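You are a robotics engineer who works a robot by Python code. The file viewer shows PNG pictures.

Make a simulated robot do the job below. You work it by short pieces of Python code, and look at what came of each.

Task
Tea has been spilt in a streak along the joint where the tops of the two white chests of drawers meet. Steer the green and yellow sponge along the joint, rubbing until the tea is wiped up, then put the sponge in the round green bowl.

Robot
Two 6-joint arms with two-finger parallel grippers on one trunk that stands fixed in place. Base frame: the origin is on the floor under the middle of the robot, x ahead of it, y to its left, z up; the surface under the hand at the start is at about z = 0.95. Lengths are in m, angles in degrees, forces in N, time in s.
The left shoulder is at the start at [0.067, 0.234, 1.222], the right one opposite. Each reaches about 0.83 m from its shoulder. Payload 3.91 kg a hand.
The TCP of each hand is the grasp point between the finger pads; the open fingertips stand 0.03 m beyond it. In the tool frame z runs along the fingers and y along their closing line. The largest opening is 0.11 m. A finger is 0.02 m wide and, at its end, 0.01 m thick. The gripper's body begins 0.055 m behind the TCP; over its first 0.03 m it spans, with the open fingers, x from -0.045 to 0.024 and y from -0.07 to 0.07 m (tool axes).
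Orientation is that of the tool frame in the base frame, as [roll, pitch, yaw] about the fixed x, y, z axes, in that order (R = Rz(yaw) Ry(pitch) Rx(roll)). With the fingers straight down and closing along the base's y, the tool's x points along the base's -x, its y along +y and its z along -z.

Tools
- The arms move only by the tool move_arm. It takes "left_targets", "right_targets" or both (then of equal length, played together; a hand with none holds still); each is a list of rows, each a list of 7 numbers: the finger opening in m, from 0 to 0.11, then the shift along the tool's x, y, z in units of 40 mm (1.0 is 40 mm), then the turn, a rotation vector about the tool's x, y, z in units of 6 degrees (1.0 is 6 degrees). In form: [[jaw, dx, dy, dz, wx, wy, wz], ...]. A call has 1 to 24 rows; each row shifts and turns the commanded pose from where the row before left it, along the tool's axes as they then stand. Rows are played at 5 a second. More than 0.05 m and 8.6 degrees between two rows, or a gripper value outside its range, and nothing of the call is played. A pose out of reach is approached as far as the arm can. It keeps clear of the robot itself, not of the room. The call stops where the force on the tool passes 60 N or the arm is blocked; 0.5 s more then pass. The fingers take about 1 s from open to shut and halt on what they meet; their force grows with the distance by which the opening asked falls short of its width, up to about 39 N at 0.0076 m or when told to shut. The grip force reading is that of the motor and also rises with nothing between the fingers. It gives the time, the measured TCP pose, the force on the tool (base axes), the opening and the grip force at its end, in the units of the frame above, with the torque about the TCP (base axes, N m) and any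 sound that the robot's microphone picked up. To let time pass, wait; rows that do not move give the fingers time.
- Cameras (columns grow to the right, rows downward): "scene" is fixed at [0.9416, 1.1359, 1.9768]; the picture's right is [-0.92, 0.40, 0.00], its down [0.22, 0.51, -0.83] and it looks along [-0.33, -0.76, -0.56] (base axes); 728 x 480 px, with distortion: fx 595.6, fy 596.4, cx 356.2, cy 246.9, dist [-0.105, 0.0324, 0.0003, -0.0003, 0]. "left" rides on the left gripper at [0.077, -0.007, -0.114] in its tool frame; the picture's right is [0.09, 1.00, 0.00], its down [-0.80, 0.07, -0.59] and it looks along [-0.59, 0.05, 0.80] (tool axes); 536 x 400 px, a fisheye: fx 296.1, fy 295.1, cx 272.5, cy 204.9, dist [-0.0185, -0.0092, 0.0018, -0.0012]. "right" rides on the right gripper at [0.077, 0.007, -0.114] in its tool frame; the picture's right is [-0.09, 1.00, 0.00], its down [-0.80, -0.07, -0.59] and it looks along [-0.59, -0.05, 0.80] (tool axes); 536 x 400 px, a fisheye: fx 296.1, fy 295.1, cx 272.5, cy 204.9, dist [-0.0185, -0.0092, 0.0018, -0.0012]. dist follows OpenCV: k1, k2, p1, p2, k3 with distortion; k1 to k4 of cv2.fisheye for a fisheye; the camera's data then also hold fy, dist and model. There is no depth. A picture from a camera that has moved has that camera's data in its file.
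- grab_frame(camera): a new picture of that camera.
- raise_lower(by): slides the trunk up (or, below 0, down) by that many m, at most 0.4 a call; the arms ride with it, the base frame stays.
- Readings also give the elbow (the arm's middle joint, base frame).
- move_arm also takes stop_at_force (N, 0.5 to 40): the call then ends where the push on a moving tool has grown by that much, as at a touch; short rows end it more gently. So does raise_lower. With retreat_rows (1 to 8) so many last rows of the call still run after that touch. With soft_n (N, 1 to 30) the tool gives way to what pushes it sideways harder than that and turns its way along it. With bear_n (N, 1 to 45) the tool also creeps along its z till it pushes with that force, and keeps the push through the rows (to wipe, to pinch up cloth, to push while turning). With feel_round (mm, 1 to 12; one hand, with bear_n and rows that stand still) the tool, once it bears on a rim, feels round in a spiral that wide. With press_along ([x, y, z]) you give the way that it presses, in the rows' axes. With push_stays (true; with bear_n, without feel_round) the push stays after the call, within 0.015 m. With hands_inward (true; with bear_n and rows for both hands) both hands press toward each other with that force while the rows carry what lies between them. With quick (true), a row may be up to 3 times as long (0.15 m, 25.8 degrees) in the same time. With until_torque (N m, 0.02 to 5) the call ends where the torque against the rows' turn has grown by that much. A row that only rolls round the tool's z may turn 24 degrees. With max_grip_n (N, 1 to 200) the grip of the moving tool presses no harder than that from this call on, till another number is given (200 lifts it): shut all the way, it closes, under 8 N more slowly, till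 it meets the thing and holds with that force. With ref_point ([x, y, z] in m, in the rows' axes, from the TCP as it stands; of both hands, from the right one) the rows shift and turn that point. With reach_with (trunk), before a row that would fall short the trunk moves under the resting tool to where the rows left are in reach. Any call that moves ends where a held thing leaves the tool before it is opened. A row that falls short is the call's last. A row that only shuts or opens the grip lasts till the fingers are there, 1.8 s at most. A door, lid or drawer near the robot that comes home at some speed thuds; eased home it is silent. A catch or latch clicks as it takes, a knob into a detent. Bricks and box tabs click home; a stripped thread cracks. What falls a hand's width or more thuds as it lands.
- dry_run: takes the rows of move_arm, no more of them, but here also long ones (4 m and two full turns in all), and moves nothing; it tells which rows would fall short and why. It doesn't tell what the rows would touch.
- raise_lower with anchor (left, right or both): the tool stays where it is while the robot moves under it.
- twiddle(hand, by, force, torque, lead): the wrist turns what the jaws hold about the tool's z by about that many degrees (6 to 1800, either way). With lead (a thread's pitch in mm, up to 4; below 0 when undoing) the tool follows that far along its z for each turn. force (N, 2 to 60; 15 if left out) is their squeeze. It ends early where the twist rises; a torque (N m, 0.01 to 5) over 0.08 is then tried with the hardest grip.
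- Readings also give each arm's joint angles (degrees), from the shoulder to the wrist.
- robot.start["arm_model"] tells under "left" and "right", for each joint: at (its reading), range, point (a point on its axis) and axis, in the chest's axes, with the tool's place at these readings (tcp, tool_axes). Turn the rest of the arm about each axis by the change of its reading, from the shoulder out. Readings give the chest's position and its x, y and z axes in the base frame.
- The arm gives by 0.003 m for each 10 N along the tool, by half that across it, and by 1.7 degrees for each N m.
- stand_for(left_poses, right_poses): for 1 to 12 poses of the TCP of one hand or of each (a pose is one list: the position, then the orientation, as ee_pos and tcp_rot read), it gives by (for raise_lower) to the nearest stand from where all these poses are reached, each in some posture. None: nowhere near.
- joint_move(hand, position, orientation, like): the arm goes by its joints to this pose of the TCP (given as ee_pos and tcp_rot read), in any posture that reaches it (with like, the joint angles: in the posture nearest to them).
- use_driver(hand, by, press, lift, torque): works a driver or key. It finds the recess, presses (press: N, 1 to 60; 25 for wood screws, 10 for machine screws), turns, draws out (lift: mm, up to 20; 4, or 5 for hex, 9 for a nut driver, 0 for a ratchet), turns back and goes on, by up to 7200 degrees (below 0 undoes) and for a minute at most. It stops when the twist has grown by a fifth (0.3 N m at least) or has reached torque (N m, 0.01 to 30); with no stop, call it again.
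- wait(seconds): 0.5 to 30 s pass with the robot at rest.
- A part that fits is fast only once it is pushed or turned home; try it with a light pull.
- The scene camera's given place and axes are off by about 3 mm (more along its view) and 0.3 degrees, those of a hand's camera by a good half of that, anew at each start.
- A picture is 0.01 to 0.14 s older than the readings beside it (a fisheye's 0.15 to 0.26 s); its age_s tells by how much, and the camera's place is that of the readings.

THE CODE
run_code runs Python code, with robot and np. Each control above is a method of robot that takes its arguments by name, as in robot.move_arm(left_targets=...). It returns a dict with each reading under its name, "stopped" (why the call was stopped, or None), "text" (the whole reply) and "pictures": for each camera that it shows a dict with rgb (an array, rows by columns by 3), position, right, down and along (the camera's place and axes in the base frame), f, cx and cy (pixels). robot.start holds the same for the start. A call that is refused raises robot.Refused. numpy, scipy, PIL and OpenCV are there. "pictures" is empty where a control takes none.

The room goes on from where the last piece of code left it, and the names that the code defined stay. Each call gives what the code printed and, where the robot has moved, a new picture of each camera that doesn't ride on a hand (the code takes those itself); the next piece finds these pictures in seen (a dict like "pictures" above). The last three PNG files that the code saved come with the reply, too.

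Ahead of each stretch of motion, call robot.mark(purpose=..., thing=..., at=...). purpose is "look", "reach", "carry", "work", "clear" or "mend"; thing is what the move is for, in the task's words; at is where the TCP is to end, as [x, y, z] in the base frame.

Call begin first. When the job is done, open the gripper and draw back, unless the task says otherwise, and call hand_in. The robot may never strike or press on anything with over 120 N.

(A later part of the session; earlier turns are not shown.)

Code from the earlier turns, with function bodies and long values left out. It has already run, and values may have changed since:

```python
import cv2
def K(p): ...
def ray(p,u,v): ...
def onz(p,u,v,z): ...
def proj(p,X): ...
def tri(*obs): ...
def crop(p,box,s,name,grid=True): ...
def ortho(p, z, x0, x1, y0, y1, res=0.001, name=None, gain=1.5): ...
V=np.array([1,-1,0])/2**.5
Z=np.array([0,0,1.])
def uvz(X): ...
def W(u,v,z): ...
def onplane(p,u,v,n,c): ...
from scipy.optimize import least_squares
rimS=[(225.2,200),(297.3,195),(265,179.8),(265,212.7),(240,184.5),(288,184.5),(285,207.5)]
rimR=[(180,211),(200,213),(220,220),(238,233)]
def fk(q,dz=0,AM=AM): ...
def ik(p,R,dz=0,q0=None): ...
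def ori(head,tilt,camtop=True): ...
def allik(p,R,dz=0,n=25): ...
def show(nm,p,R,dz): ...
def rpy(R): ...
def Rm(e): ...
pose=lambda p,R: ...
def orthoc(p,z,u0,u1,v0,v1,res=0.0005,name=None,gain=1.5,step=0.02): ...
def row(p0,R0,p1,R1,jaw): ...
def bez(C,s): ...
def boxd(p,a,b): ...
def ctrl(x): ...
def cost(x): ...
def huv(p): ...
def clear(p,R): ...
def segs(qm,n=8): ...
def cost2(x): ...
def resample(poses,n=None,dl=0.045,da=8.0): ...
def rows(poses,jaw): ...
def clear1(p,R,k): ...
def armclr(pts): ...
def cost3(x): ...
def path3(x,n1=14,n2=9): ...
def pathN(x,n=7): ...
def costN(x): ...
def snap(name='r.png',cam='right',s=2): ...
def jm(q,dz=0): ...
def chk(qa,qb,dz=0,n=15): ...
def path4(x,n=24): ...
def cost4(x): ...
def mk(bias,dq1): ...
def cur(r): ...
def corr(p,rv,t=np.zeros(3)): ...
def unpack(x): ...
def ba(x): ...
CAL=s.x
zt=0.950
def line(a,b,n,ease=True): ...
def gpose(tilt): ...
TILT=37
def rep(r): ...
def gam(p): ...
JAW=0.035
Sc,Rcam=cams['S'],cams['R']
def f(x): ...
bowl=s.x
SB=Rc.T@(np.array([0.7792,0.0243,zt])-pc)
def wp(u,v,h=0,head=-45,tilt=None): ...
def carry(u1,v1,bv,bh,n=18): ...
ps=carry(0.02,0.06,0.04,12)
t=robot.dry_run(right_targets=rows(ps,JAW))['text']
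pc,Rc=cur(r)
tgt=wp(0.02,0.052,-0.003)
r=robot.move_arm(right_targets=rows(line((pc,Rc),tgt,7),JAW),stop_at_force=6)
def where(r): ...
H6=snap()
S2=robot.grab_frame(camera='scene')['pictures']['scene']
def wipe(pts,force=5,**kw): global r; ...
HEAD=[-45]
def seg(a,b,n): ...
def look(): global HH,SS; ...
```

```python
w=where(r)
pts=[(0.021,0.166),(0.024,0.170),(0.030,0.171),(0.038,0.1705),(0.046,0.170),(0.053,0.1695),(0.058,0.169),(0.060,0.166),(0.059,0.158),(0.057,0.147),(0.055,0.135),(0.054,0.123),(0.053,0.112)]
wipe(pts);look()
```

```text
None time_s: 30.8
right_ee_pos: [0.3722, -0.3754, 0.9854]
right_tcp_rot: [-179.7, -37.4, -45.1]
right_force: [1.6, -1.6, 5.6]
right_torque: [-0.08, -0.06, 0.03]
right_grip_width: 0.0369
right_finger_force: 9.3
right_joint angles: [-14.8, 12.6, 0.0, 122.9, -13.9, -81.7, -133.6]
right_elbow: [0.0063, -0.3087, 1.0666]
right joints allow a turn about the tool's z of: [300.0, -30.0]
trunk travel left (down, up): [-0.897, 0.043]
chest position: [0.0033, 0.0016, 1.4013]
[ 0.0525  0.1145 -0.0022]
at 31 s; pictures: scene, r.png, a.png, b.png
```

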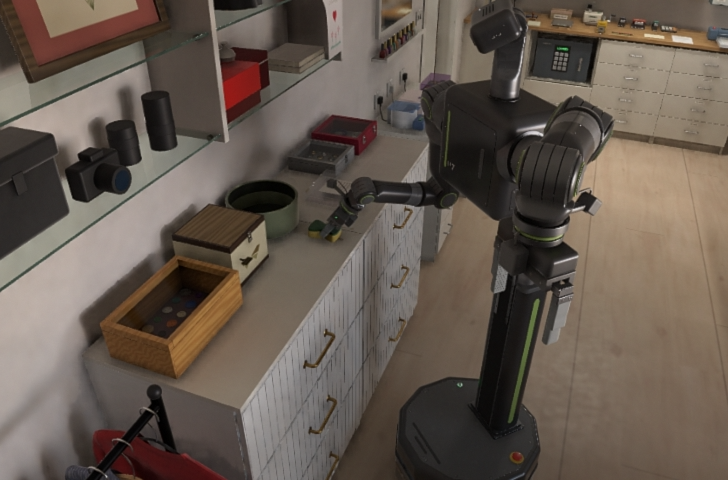

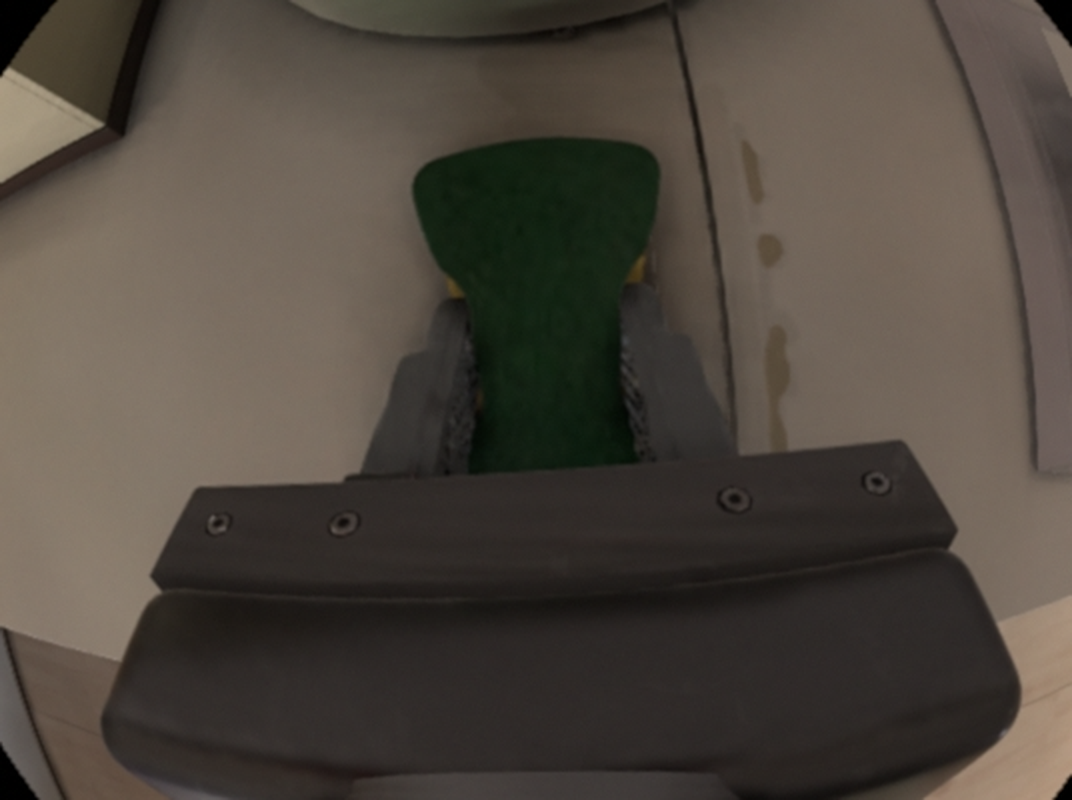

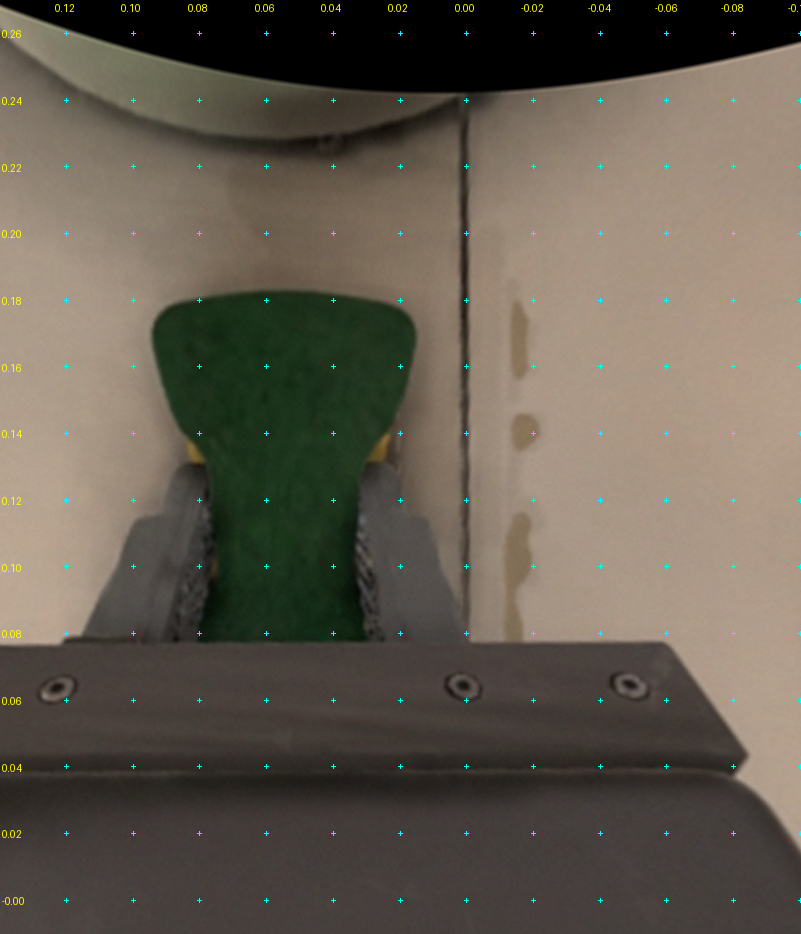

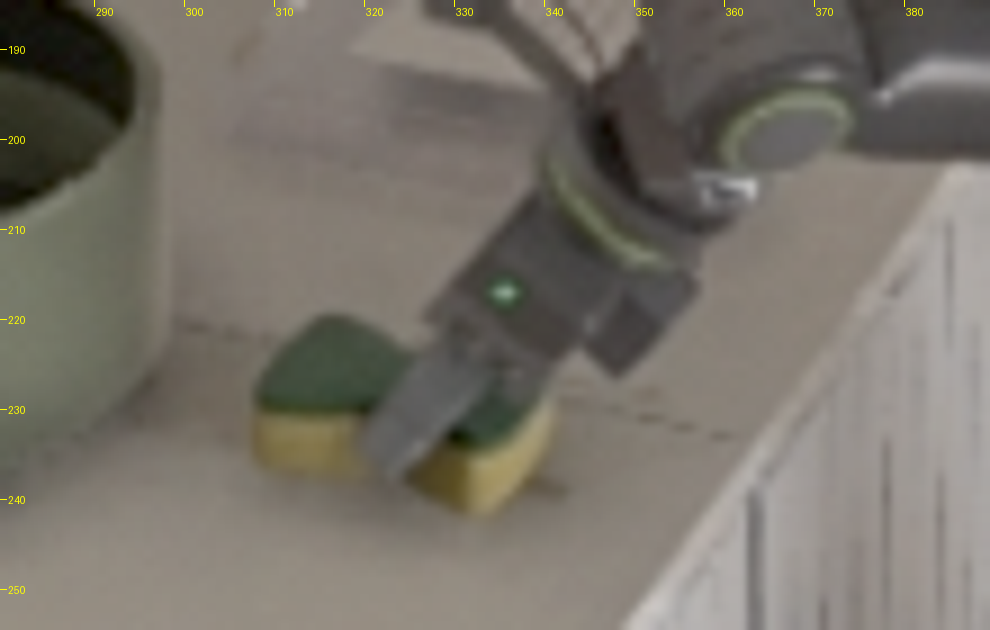

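```python
crop(gam(HH),(200,0,400,80),6,'c.png')
pts=[(0.053,0.104),(0.053,0.090),(0.053,0.075),(0.051,0.061),(0.044,0.051),(0.032,0.047),(0.018,0.046),(0.004,0.047),(-0.005,0.053),(-0.009,0.064),(-0.010,0.078),(-0.010,0.092),(-0.010,0.106),(-0.010,0.120),(-0.010,0.134),(-0.010,0.148),(-0.010,0.161),(-0.010,0.171),(-0.009,0.177)]
Hprev=HH
wipe(pts);look();crop(gam(Hprev),(200,0,400,80),6,'c.png')
```

```text
None time_s: 35.6
right_ee_pos: [0.3718, -0.4613, 0.9838]
right_tcp_rot: [-179.8, -36.8, -45.2]
right_force: [-2.8, 2.5, 5.6]
right_torque: [0.03, 0.02, 0.0]
right_grip_width: 0.0369
right_finger_force: 9.3
right_joint angles: [-16.3, 33.7, 0.0, 117.2, 2.5, -76.1, -122.0]
right_elbow: [-0.0012, -0.4269, 1.1198]
right joints allow a turn about the tool's z of: [290.0, -50.0]
trunk travel left (down, up): [-0.897, 0.043]
chest position: [0.0023, 0.0017, 1.4021]
[-0.0086  0.1746 -0.004 ]
at 36 s; pictures: scene, a.png, b.png, c.png
```

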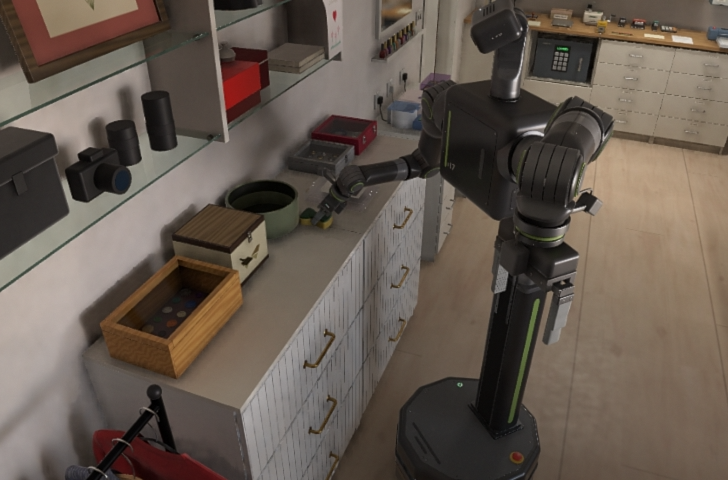

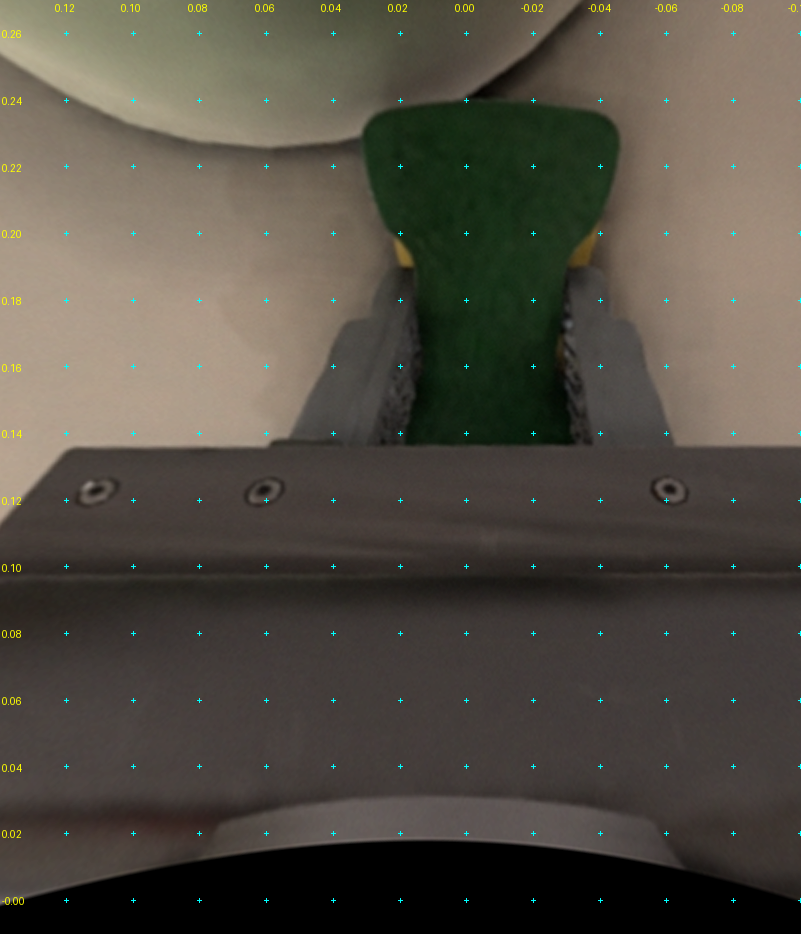

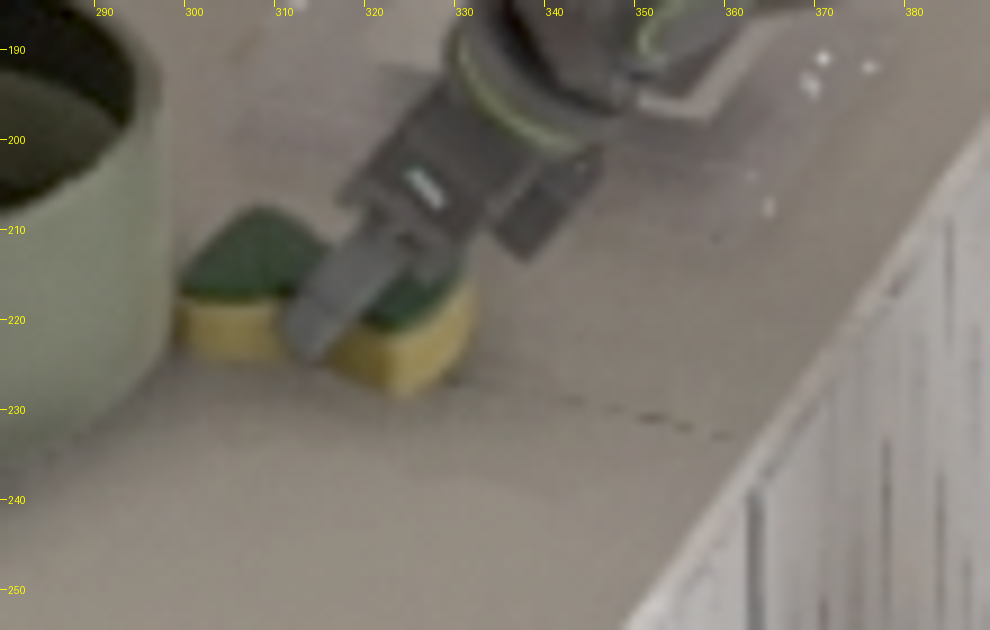

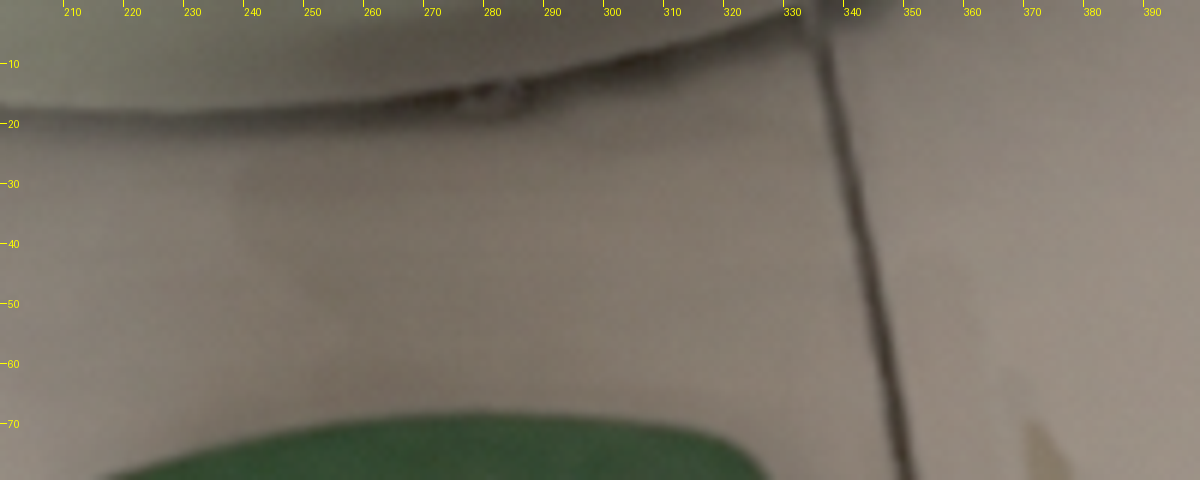

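```python
def arc(a,d,head=None): return (0.058-d*np.sin(np.radians(a)),0.3324-d*np.cos(np.radians(a)),-45+a if head is None else head)
pts=[arc(22.5,0.170,-41),arc(21.5,0.167,-36),arc(20.5,0.163,-31),arc(19,0.160,-28),arc(17.5,0.158),arc(16,0.1575),arc(14,0.1575),arc(12,0.1575),arc(10,0.1575),arc(8.5,0.1575),arc(7.5,0.1575),arc(7.5,0.160),(0.036,0.163,-39),(0.033,0.150,-41),(0.030,0.136,-43),(0.027,0.123,-44.5),(0.026,0.113,-45)]
wipe(pts,4.5);look();crop(gam(HH),(150,0,350,80),6,'c.png')
```

```text
None time_s: 39.5
right_ee_pos: [0.3544, -0.3953, 0.9858]
right_tcp_rot: [-179.7, -37.1, -45.3]
right_force: [2.9, -1.1, 5.0]
right_torque: [-0.07, -0.08, -0.03]
right_grip_width: 0.0369
right_finger_force: 9.9
right_joint angles: [-18.0, 17.9, 0.0, 124.3, -9.9, -80.7, -130.2]
right_elbow: [-0.0128, -0.3396, 1.0783]
right joints allow a turn about the tool's z of: [300.0, -40.0]
trunk travel left (down, up): [-0.897, 0.043]
chest position: [0.0026, 0.0016, 1.4019]
[ 0.0258  0.1158 -0.0019]
at 40 s; pictures: scene, a.png, b.png, c.png
```

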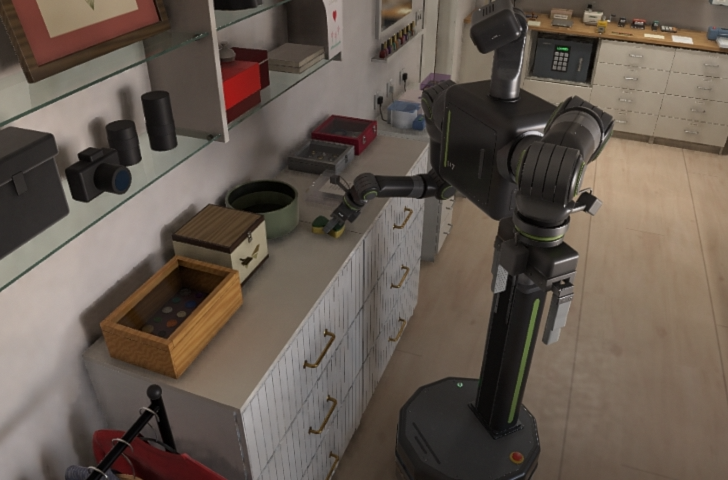

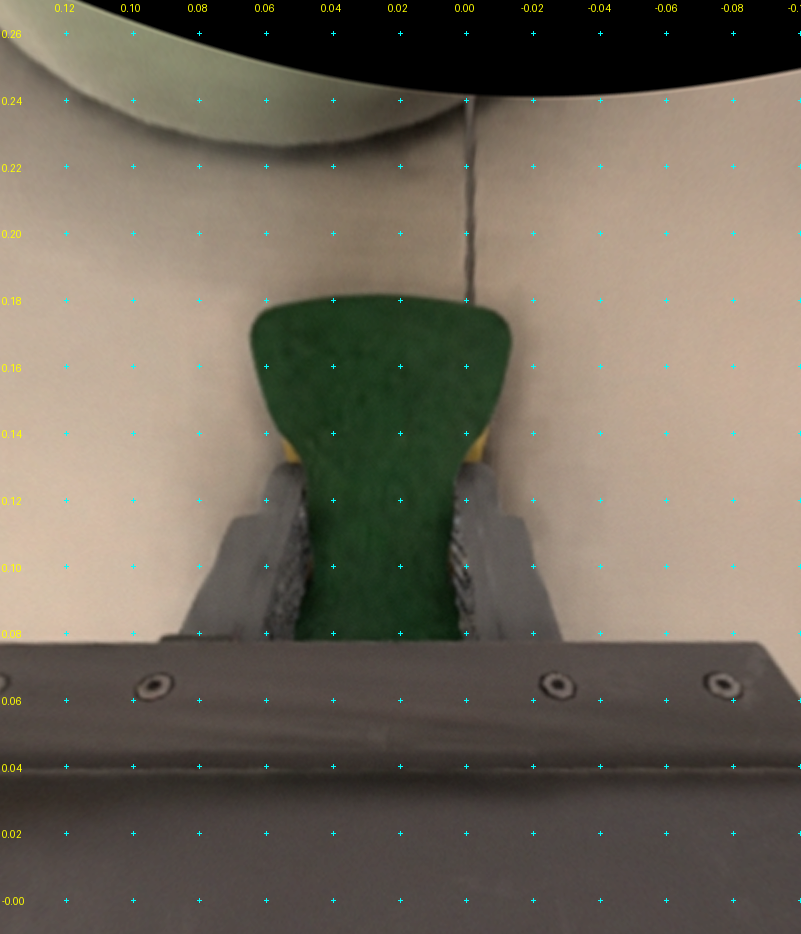

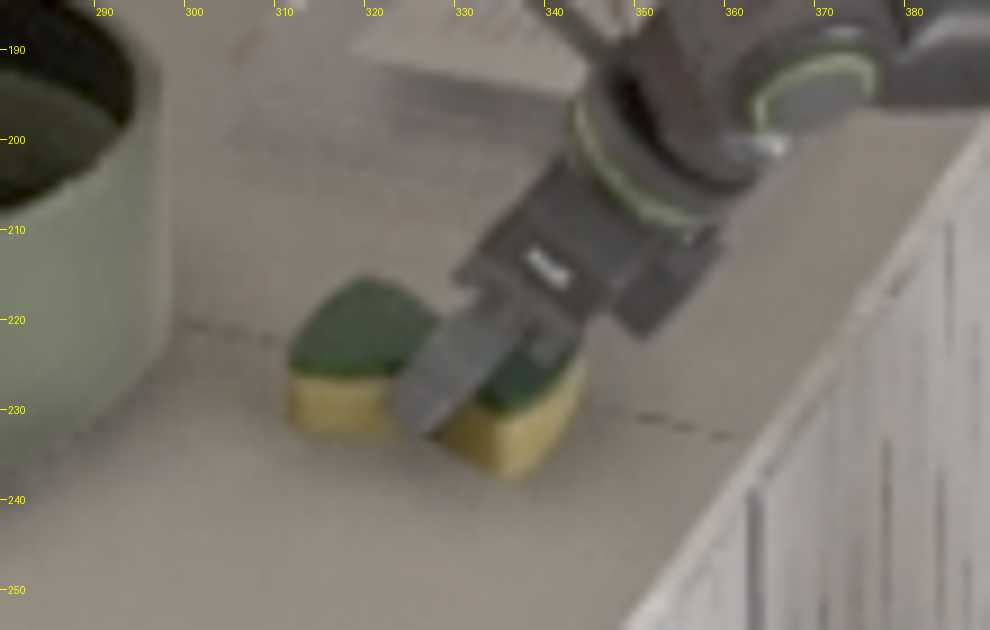

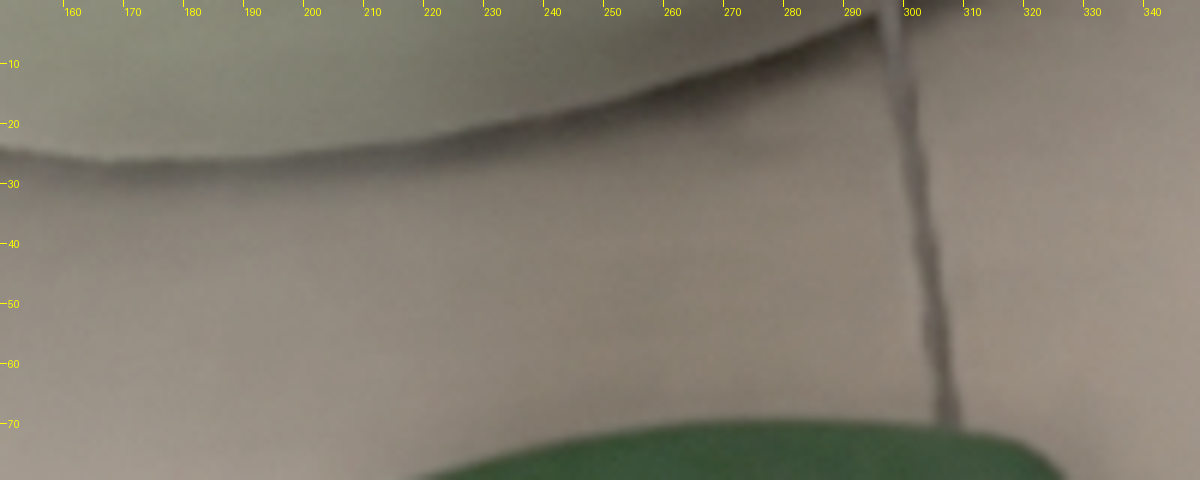

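```python
def avg(cam,n=8):
    ps=[robot.grab_frame(camera=cam)['pictures'][cam] for _ in range(n)]
    p=dict(ps[0]);p['rgb']=np.mean([q['rgb'] for q in ps],0).astype(np.float32);return p
def enh(p,box,s,name,k=6,sig=25):
    a=cv2.GaussianBlur(p['rgb'].astype(np.float32),(0,0),0.8)
    g=a.mean(2);m=((a[...,0]>a[...,1]*1.04)&(a[...,0]<a[...,2]*1.45)&(g>75)&(g<175)).astype(np.float32)[...,None]
    bg=cv2.GaussianBlur(a*m,(0,0),sig)/(cv2.GaussianBlur(m,(0,0),sig)[...,None]+1e-4)
    o=np.clip(128+k*128*(a/(bg+1e-3)-1),0,255).astype(np.uint8)
    crop({'rgb':o},box,s,name,grid=s>3)
A=avg('right');B=avg('scene')
enh(A,(0,0,536,300),2,'a.png');enh(B,(280,195,380,255),10,'b.png',8,10)
```

```text
at 40 s; pictures: a.png, b.png
```

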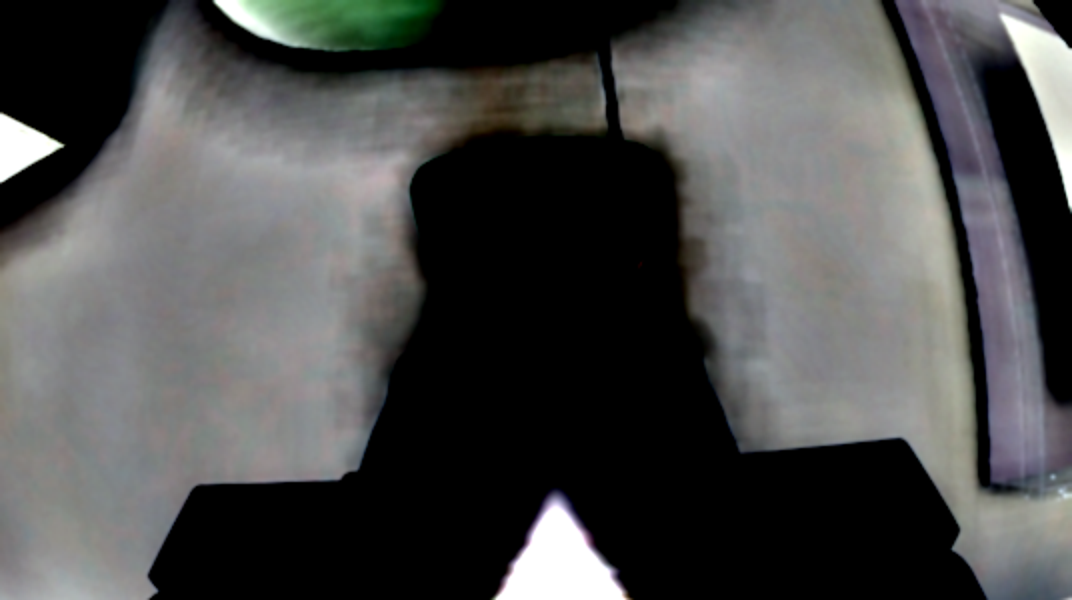

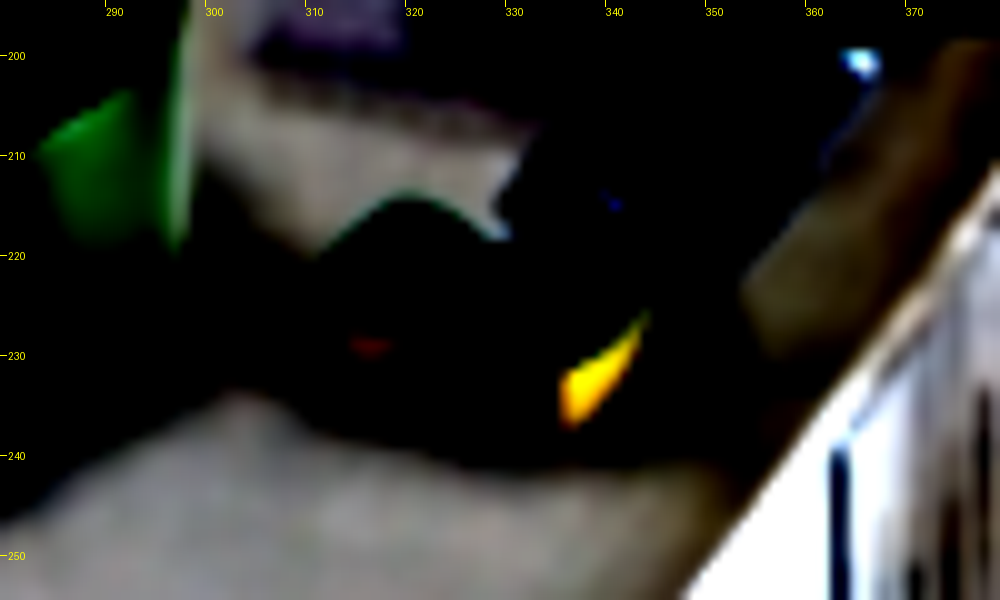

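```python
pts=[(0.030,0.107),(0.036,0.093),(0.040,0.077),(0.040,0.061),(0.035,0.049),(0.024,0.044),(0.011,0.044),(0.002,0.049),(-0.001,0.061),(-0.001,0.078),(-0.001,0.096),(0.0,0.114),(0.002,0.131),(0.005,0.145),(0.008,0.153)]
wipe(pts,5);look()
A=avg('right');B=avg('scene');Bq=dict(B);Bq['rgb']=np.clip((B['rgb']-50)*3.2,0,255).astype(np.uint8);crop(Bq,(280,195,380,255),10,'c.png')
```

```text
None time_s: 42.9
right_ee_pos: [0.3658, -0.4321, 0.986]
right_tcp_rot: [-179.9, -36.7, -45.2]
right_force: [-2.7, 1.1, 4.9]
right_torque: [-0.03, 0.01, -0.03]
right_grip_width: 0.0369
right_finger_force: 9.4
right_joint angles: [-16.4, 27.3, 0.0, 120.2, -2.5, -79.2, -125.2]
right_elbow: [-0.0025, -0.3944, 1.0992]
right joints allow a turn about the tool's z of: [290.0, -40.0]
trunk travel left (down, up): [-0.897, 0.043]
chest position: [0.002, 0.0018, 1.4026]
[ 0.0077  0.1497 -0.0018]
at 43 s; pictures: scene, a.png, b.png, c.png
```

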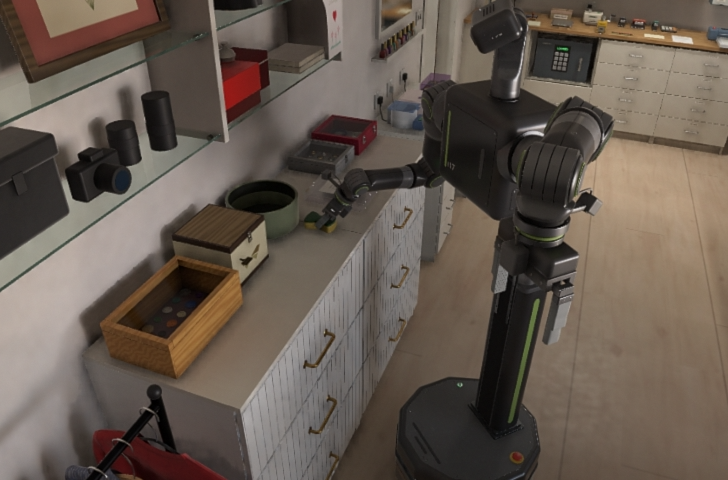

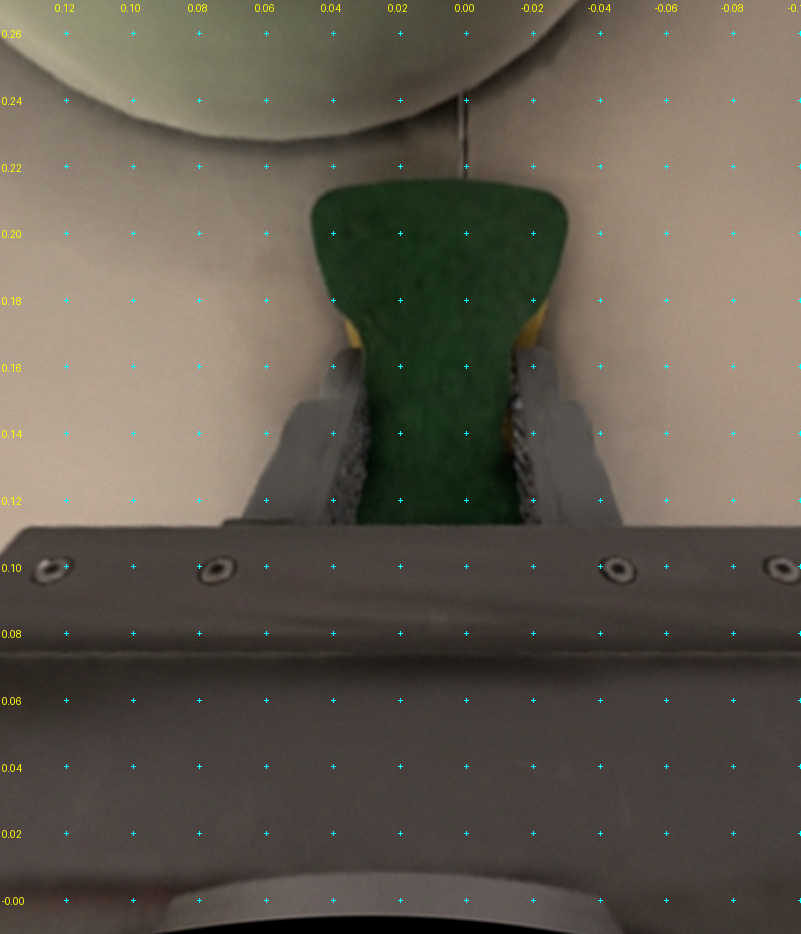

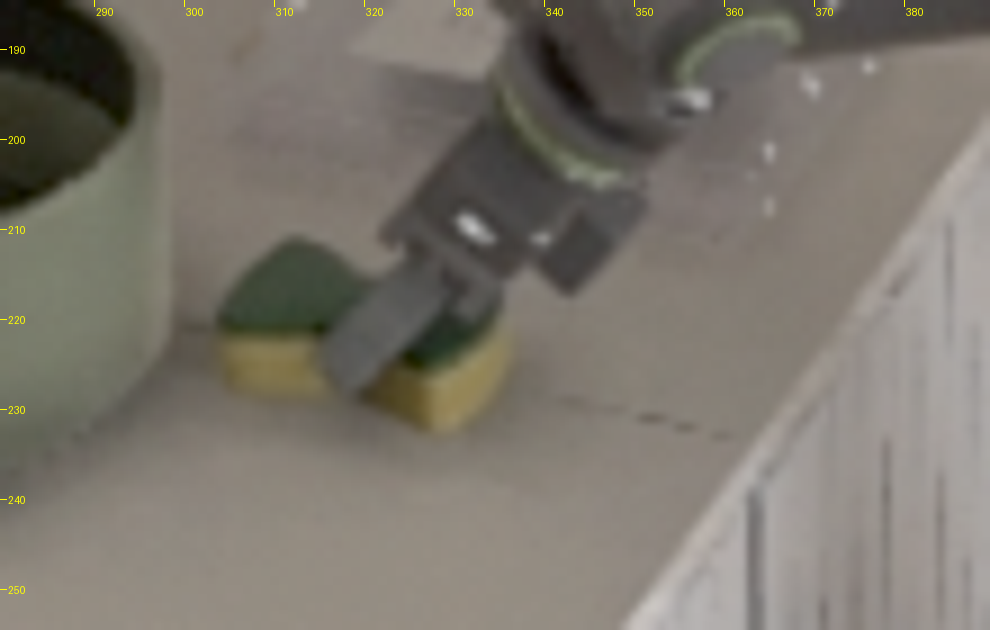

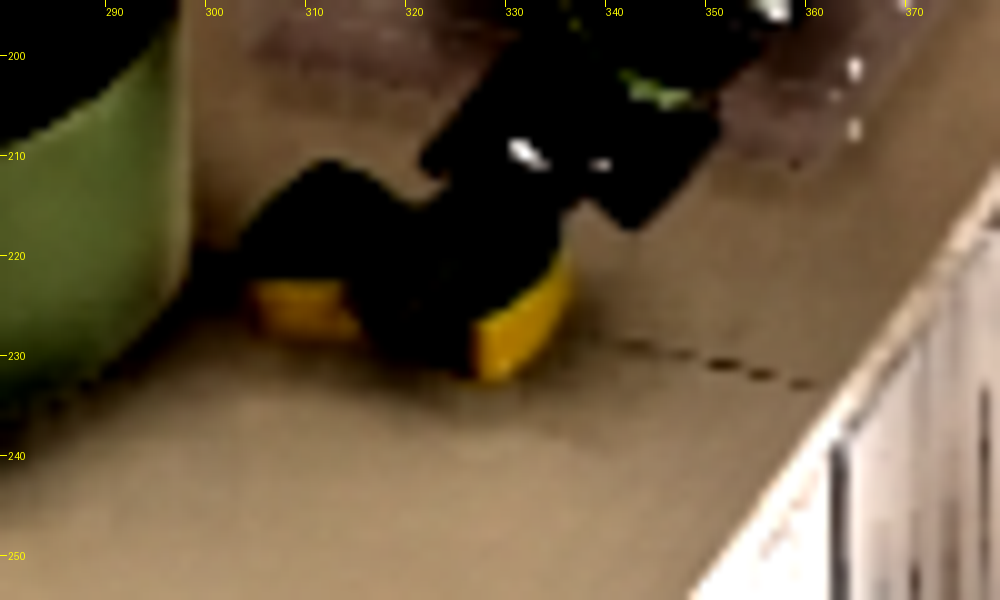

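```python
obs=[(Sc,127,199),(Sc,210,140),(Sc,300,80),(Rcam,1,365),(Rcam,30,384),(Rcam,55,398)]
s=least_squares(lambda x:[onplane(p,a,b,V,x[0])[2]-x[1] for p,a,b in obs],[0.25,1.4]);print('shelf',s.x)
w=where(r)
ps=[wp(w[0],w[1]+0.002,-0.003)]+[wp(*a) for a in [(0.009,0.152,0.008),(0.011,0.151,0.03),(0.014,0.150,0.058),(0.017,0.150,0.086),(0.020,0.151,0.109),(0.022,0.154,0.122)]]
t=robot.dry_run(right_targets=rows(ps,JAW))['text'];print(t)
if t.startswith('every'):
    robot.mark(purpose='carry',thing='sponge to the round green bowl',at=list(map(float,wp(0.058,0.35,0.015,tilt=27)[0])))
    r=robot.move_arm(right_targets=rows(ps,JAW));rep(r);print(where(r))
    HH=snap();B=avg('scene');Bq=dict(B);Bq['rgb']=np.clip((B['rgb']-30)*2.5,0,255).astype(np.uint8);crop(Bq,(270,165,380,255),9,'c.png')
    orthoc(HH,zt,-0.1,0.16,0.05,0.3,0.0003,'a.png')
```

```text
shelf [0.27036514 1.38099467]
every row is in reach
None time_s: 44.7
right_ee_pos: [0.3784, -0.4246, 1.1092]
right_tcp_rot: [-179.8, -36.7, -45.2]
right_force: [-0.1, 0.8, 0.2]
right_torque: [0.03, 0.03, -0.02]
right_grip_width: 0.0365
right_finger_force: 8.0
right_joint angles: [-6.7, 42.0, 0.0, 136.6, 11.7, -103.9, -116.7]
right_elbow: [0.0601, -0.4668, 1.1422]
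right joints allow a turn about the tool's z of: [290.0, -50.0]
trunk travel left (down, up): [-0.897, 0.043]
chest position: [0.0042, 0.0013, 1.4015]
[0.022  0.1533 0.1214]
at 45 s; pictures: scene, r.png, c.png, a.png
```

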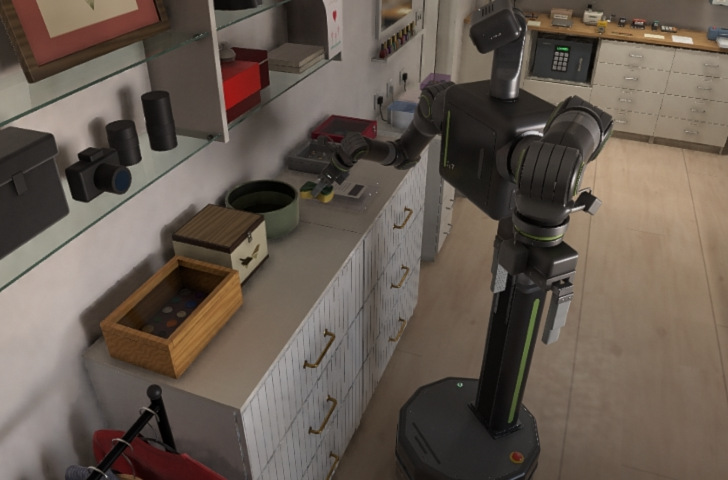

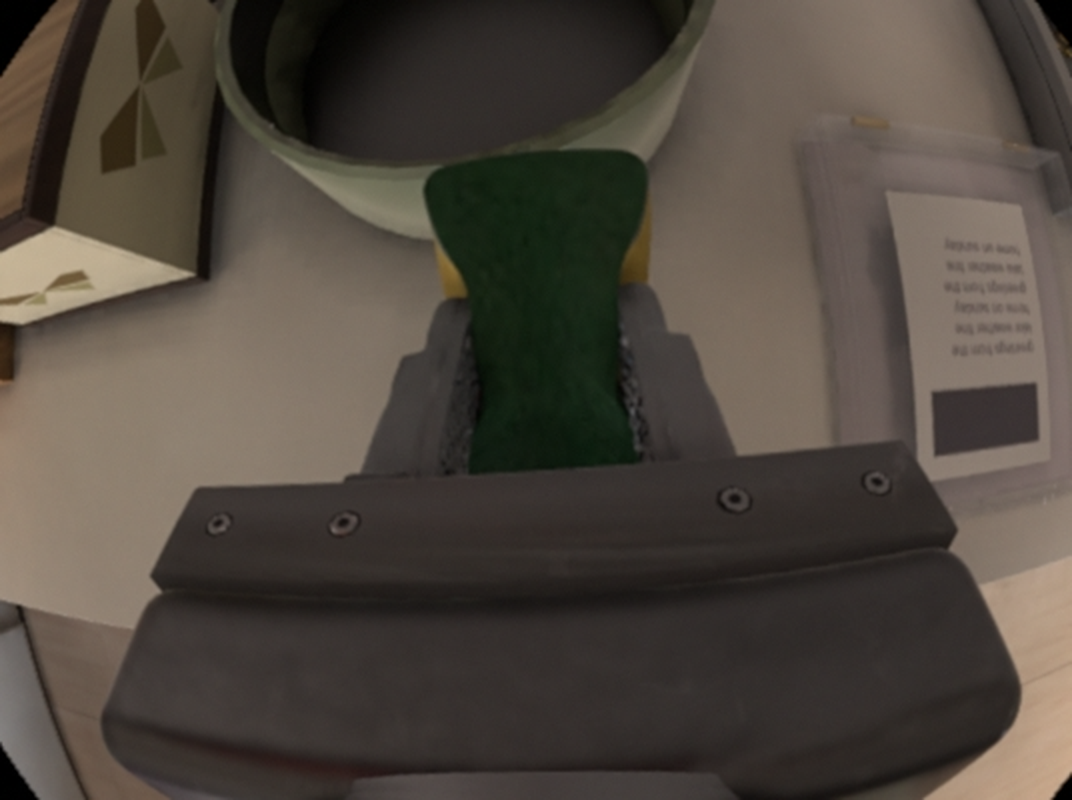

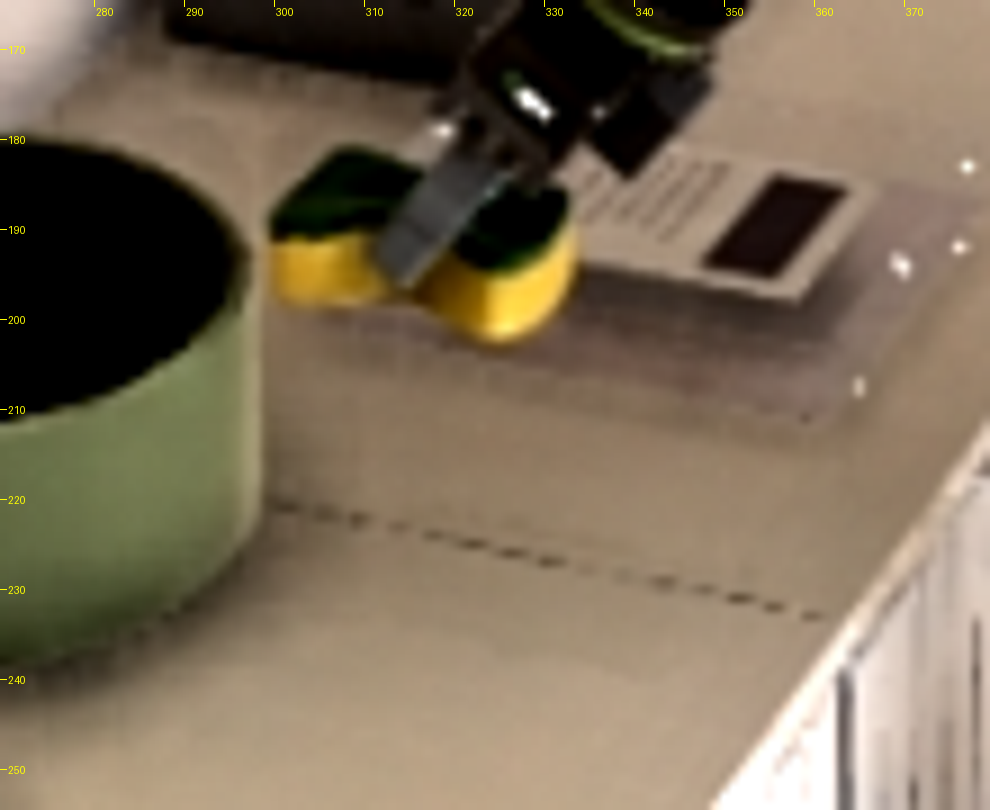

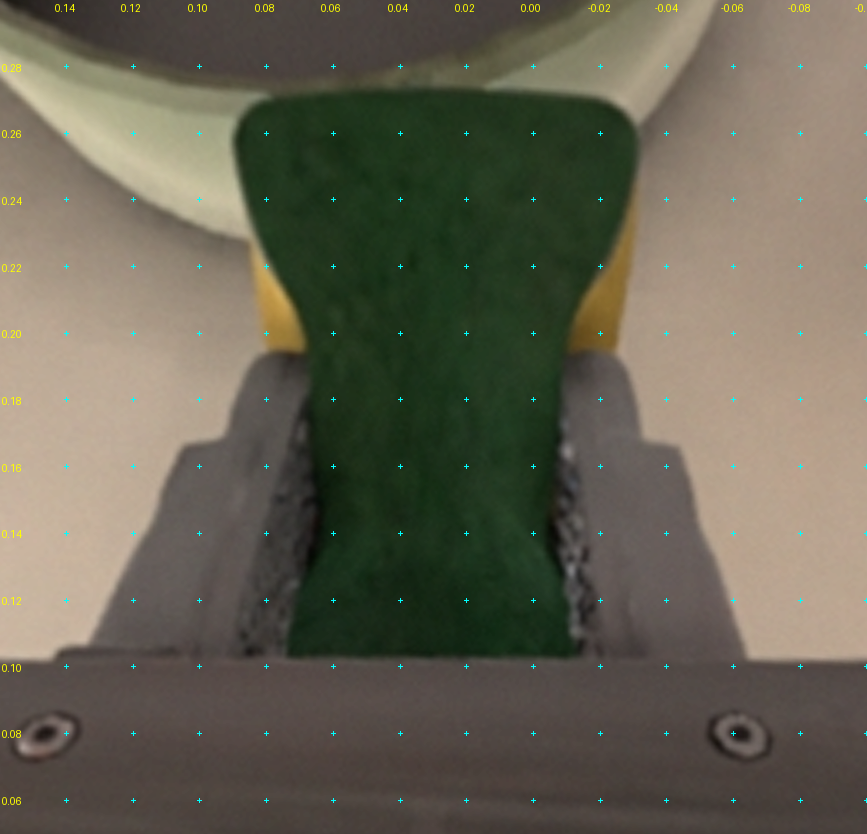

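```python
B=avg('scene',16);Bc=corr(B,CAL[:3],CAL[3:6])
def prof(p,v0,v1):
    us=np.arange(-0.06,0.1101,0.01);out=[]
    for u in us:
        uv=proj(p,[W(u,v,zt) for v in np.linspace(v0,v1,30)]).astype(np.float32)
        out.append(cv2.remap(p['rgb'].astype(np.float32),uv[None,:,0].copy(),uv[None,:,1].copy(),cv2.INTER_LINEAR)[0].mean(0))
    out=np.array(out);m=(us<-0.035)|(us>0.075)
    bg=np.stack([np.polyval(np.polyfit(us[m],out[m,c],1),us) for c in range(3)],1)
    return us,out/bg
for p in (Sc,Bc):
    us,o=prof(p,0.06,0.14)
    print(us.round(2));print(o[:,0].round(3));print(o[:,2].round(3))
rimH=[(107.5,25),(120,62),(150,80),(200,89),(356,5),(340,38),(300,63)]
def f(x): return [np.linalg.norm(onz(p,a,b,x[2])[:2]-x[:2])-x[3] for p,l in ((Sc,rimS),(Rcam,rimR),(HH,rimH)) for a,b in l]
s=least_squares(f,bowl);print('bowl',s.x,uvz(s.x[:3]),s.fun.round(3)); bowl=s.x
print('inner',[np.linalg.norm(onz(HH,a,b,bowl[2])[:2]-bowl[:2]).round(4) for a,b in [(115,25),(150,70),(200,81),(346,5),(300,56)]])
crop(gam(HH),(90,0,370,130),4,'a.png')
```

```text
[-0.06 -0.05 -0.04 -0.03 -0.02 -0.01  0.    0.01  0.02  0.03  0.04  0.05
  0.06  0.07  0.08  0.09  0.1   0.11]
[0.996 0.999 1.005 1.007 0.989 0.828 0.735 0.744 0.753 0.747 0.748 0.76
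 0.855 1.004 1.    1.002 0.999 0.999]
[0.995 0.997 1.009 1.009 0.969 0.711 0.553 0.534 0.523 0.515 0.523 0.571
 0.752 0.989 0.998 1.001 1.    1.   ]
[-0.06 -0.05 -0.04 -0.03 -0.02 -0.01  0.    0.01  0.02  0.03  0.04  0.05
  0.06  0.07  0.08  0.09  0.1   0.11]
[1.002 1.    0.998 0.995 0.982 0.957 0.924 0.935 0.963 0.96  0.961 0.968
 0.967 0.991 0.997 1.002 0.999 1.002]
[1.    1.    0.999 0.994 0.978 0.952 0.921 0.938 0.966 0.961 0.963 0.969
 0.969 0.997 1.001 1.003 0.998 0.999]
bowl [ 0.5404427  -0.53815602  1.0481711   0.11409474] [0.0562 0.3332 1.0482] [ 0.001  0.003 -0.002 -0.003 -0.001 -0.003 -0.    -0.003 -0.001  0.001
  0.001  0.003  0.001 -0.002 -0.002  0.004  0.005 -0.   ]
inner [np.float64(0.1078), np.float64(0.1048), np.float64(0.1058), np.float64(0.11), np.float64(0.1088)]
at 45 s; pictures: a.png
```

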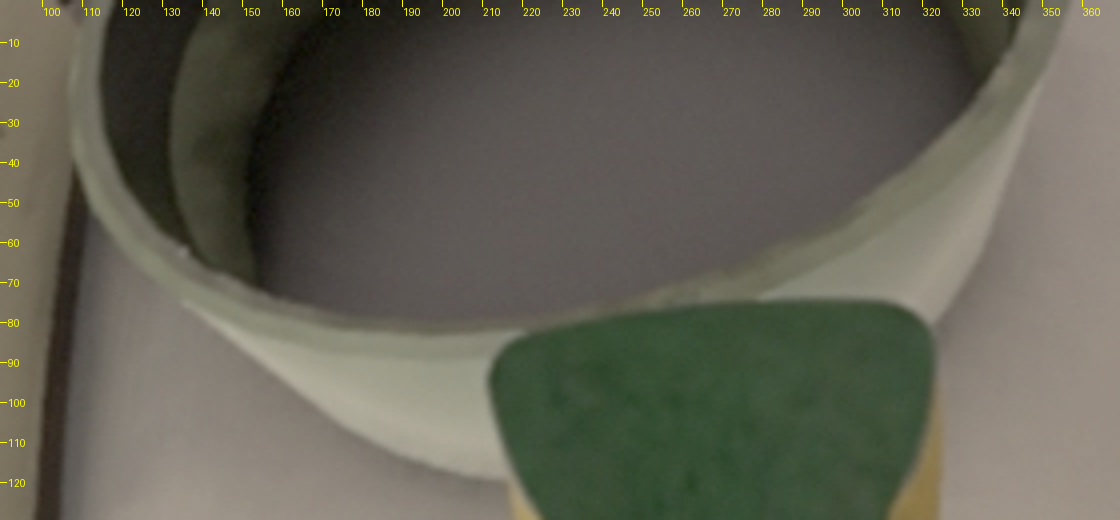

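```python
fl=[(HH,151,50),(HH,157,20),(HH,331,12),(Sc,265,203.3),(Sc,280,204.5),(Sc,248,206)]
for z in (0.95,0.958,0.966,0.98): print(z,[float(np.linalg.norm(onz(p,a,b,z)[:2]-bowl[:2]).round(4)) for p,a,b in fl])
bu,bv=0.057,0.333
ang=np.radians(np.arange(0,360,3))
RIM=np.array([W(bu+0.106*np.cos(a),bv+0.106*np.sin(a),z) for a in ang for z in (1.05,1.02,0.99)]+[W(bu+0.114*np.cos(a),bv+0.114*np.sin(a),1.05) for a in ang])
def rimclr(p,R,jaw=0.037):
    T=(RIM-p)@R
    bx=[([-.045,-.07,-.085],[.024,.07,-.055]),([-.052,-.07,-.13],[.1,.07,-.085]),([-.05,-.05,-.24],[.05,.05,-.13]),([-.012,-jaw/2-.018,-.055],[.012,jaw/2+.018,.03])]
    return min(np.linalg.norm(np.maximum(0,np.maximum(np.array(a)-T,T-np.array(b))),axis=1).min() for a,b in bx)
def spclr(p,R):
    Rs=R@ori(0,TILT).T;T=(RIM-(p+R@SB))@Rs
    return np.linalg.norm(np.maximum(0,np.maximum(np.array([-.05,-.034,-.003])-T,T-np.array([.051,.034,.03]))),axis=1).min()
w=where(r)
way=[(0.025,0.168,0.128,37),(0.030,0.193,0.130,37),(0.036,0.223,0.130,37),(0.042,0.254,0.129,36.5),(0.048,0.284,0.125,35.5),(0.053,0.310,0.116,34),(0.056,0.329,0.100,32),(0.057,0.342,0.080,30),(0.057,0.350,0.060,28.5),(0.057,0.355,0.043,27.5),(0.057,0.357,0.032,27)]
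ps=[wp(*w)]+[wp(u,v,h,tilt=t) for u,v,h,t in way]
q=np.array(r['right_joint angles'])
for p,R in ps+[wp(0.057,0.357,0.012,tilt=27)]:
    q,e=ik(p,R,0.185,q);pts=fk(q,0.185)[2]
    print(uvz(p),q.round(0),'rim %.3f sponge %.3f'%(rimclr(p,R,0.085),spclr(p,R)),'wr',uvz(pts[5]).round(3),'cam',uvz(p+R@[0.09,0,-0.14]).round(3))
print(robot.dry_run(right_targets=rows(ps,JAW))['text'])
```

```text
0.95 [0.1126, 0.1205, 0.1145, 0.1241, 0.1226, 0.125]
0.958 [0.1085, 0.114, 0.1114, 0.1099, 0.1104, 0.1119]
0.966 [0.1046, 0.1077, 0.1085, 0.0957, 0.0986, 0.0991]
0.98 [0.0987, 0.0973, 0.1043, 0.0708, 0.08, 0.0778]
[0.022  0.1382 1.1091] [  -6.   42.    0.  136.   11. -104. -118.] rim 0.068 sponge 0.024 wr [0.022 0.024 1.261] cam [0.022 0.126 1.275]
[0.025  0.1529 1.1157] [  -4.   44.    0.  134.   14. -104. -116.] rim 0.062 sponge 0.025 wr [0.025 0.039 1.268] cam [0.025 0.14  1.282]
[0.03   0.1779 1.1177] [  -2.   46.    0.  130.   16. -102. -117.] rim 0.049 sponge 0.027 wr [0.03  0.064 1.27 ] cam [0.03  0.166 1.284]
[0.036  0.2079 1.1177] [   2.   47.    0.  124.   18.  -99. -118.] rim 0.037 sponge 0.027 wr [0.036 0.094 1.27 ] cam [0.036 0.196 1.284]
[0.042  0.2392 1.1169] [   5.   48.    0.  118.   20.  -96. -120.] rim 0.036 sponge 0.026 wr [0.042 0.126 1.27 ] cam [0.042 0.228 1.283]
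[0.048  0.2699 1.1131] [   9.   48.    0.  110.   21.  -93. -124.] rim 0.036 sponge 0.023 wr [0.048 0.16  1.268] cam [0.048 0.262 1.279]
[0.053  0.2969 1.1045] [  12.   47.    0.  103.   22.  -91. -127.] rim 0.042 sponge 0.028 wr [0.053 0.191 1.262] cam [0.053 0.293 1.271]
[0.056  0.3172 1.0889] [  15.   46.    0.   96.   22.  -88. -130.] rim 0.044 sponge 0.042 wr [0.056 0.217 1.25 ] cam [0.056 0.319 1.255]
[0.057  0.3316 1.0693] [  16.   44.    0.   90.   23.  -85. -133.] rim 0.041 sponge 0.034 wr [0.057 0.237 1.234] cam [0.057 0.34  1.236]
[0.057  0.3406 1.0496] [  17.   43.    0.   85.   23.  -83. -135.] rim 0.030 sponge 0.028 wr [0.057 0.25  1.216] cam [0.057 0.353 1.216]
[0.057  0.3463 1.0327] [  18.   42.    0.   81.   22.  -80. -137.] rim 0.022 sponge 0.022 wr [0.057 0.259 1.201] cam [0.057 0.362 1.198]
[0.057  0.3487 1.0218] [  18.   41.    0.   79.   22.  -79. -138.] rim 0.020 sponge 0.021 wr [0.057 0.262 1.191] cam [0.057 0.365 1.187]
[0.057  0.3487 1.0018] [  18.   40.    0.   76.   21.  -76. -138.] rim 0.009 sponge 0.021 wr [0.057 0.262 1.171] cam [0.057 0.365 1.167]
every row is in reach
at 45 s; pictures: scene
```

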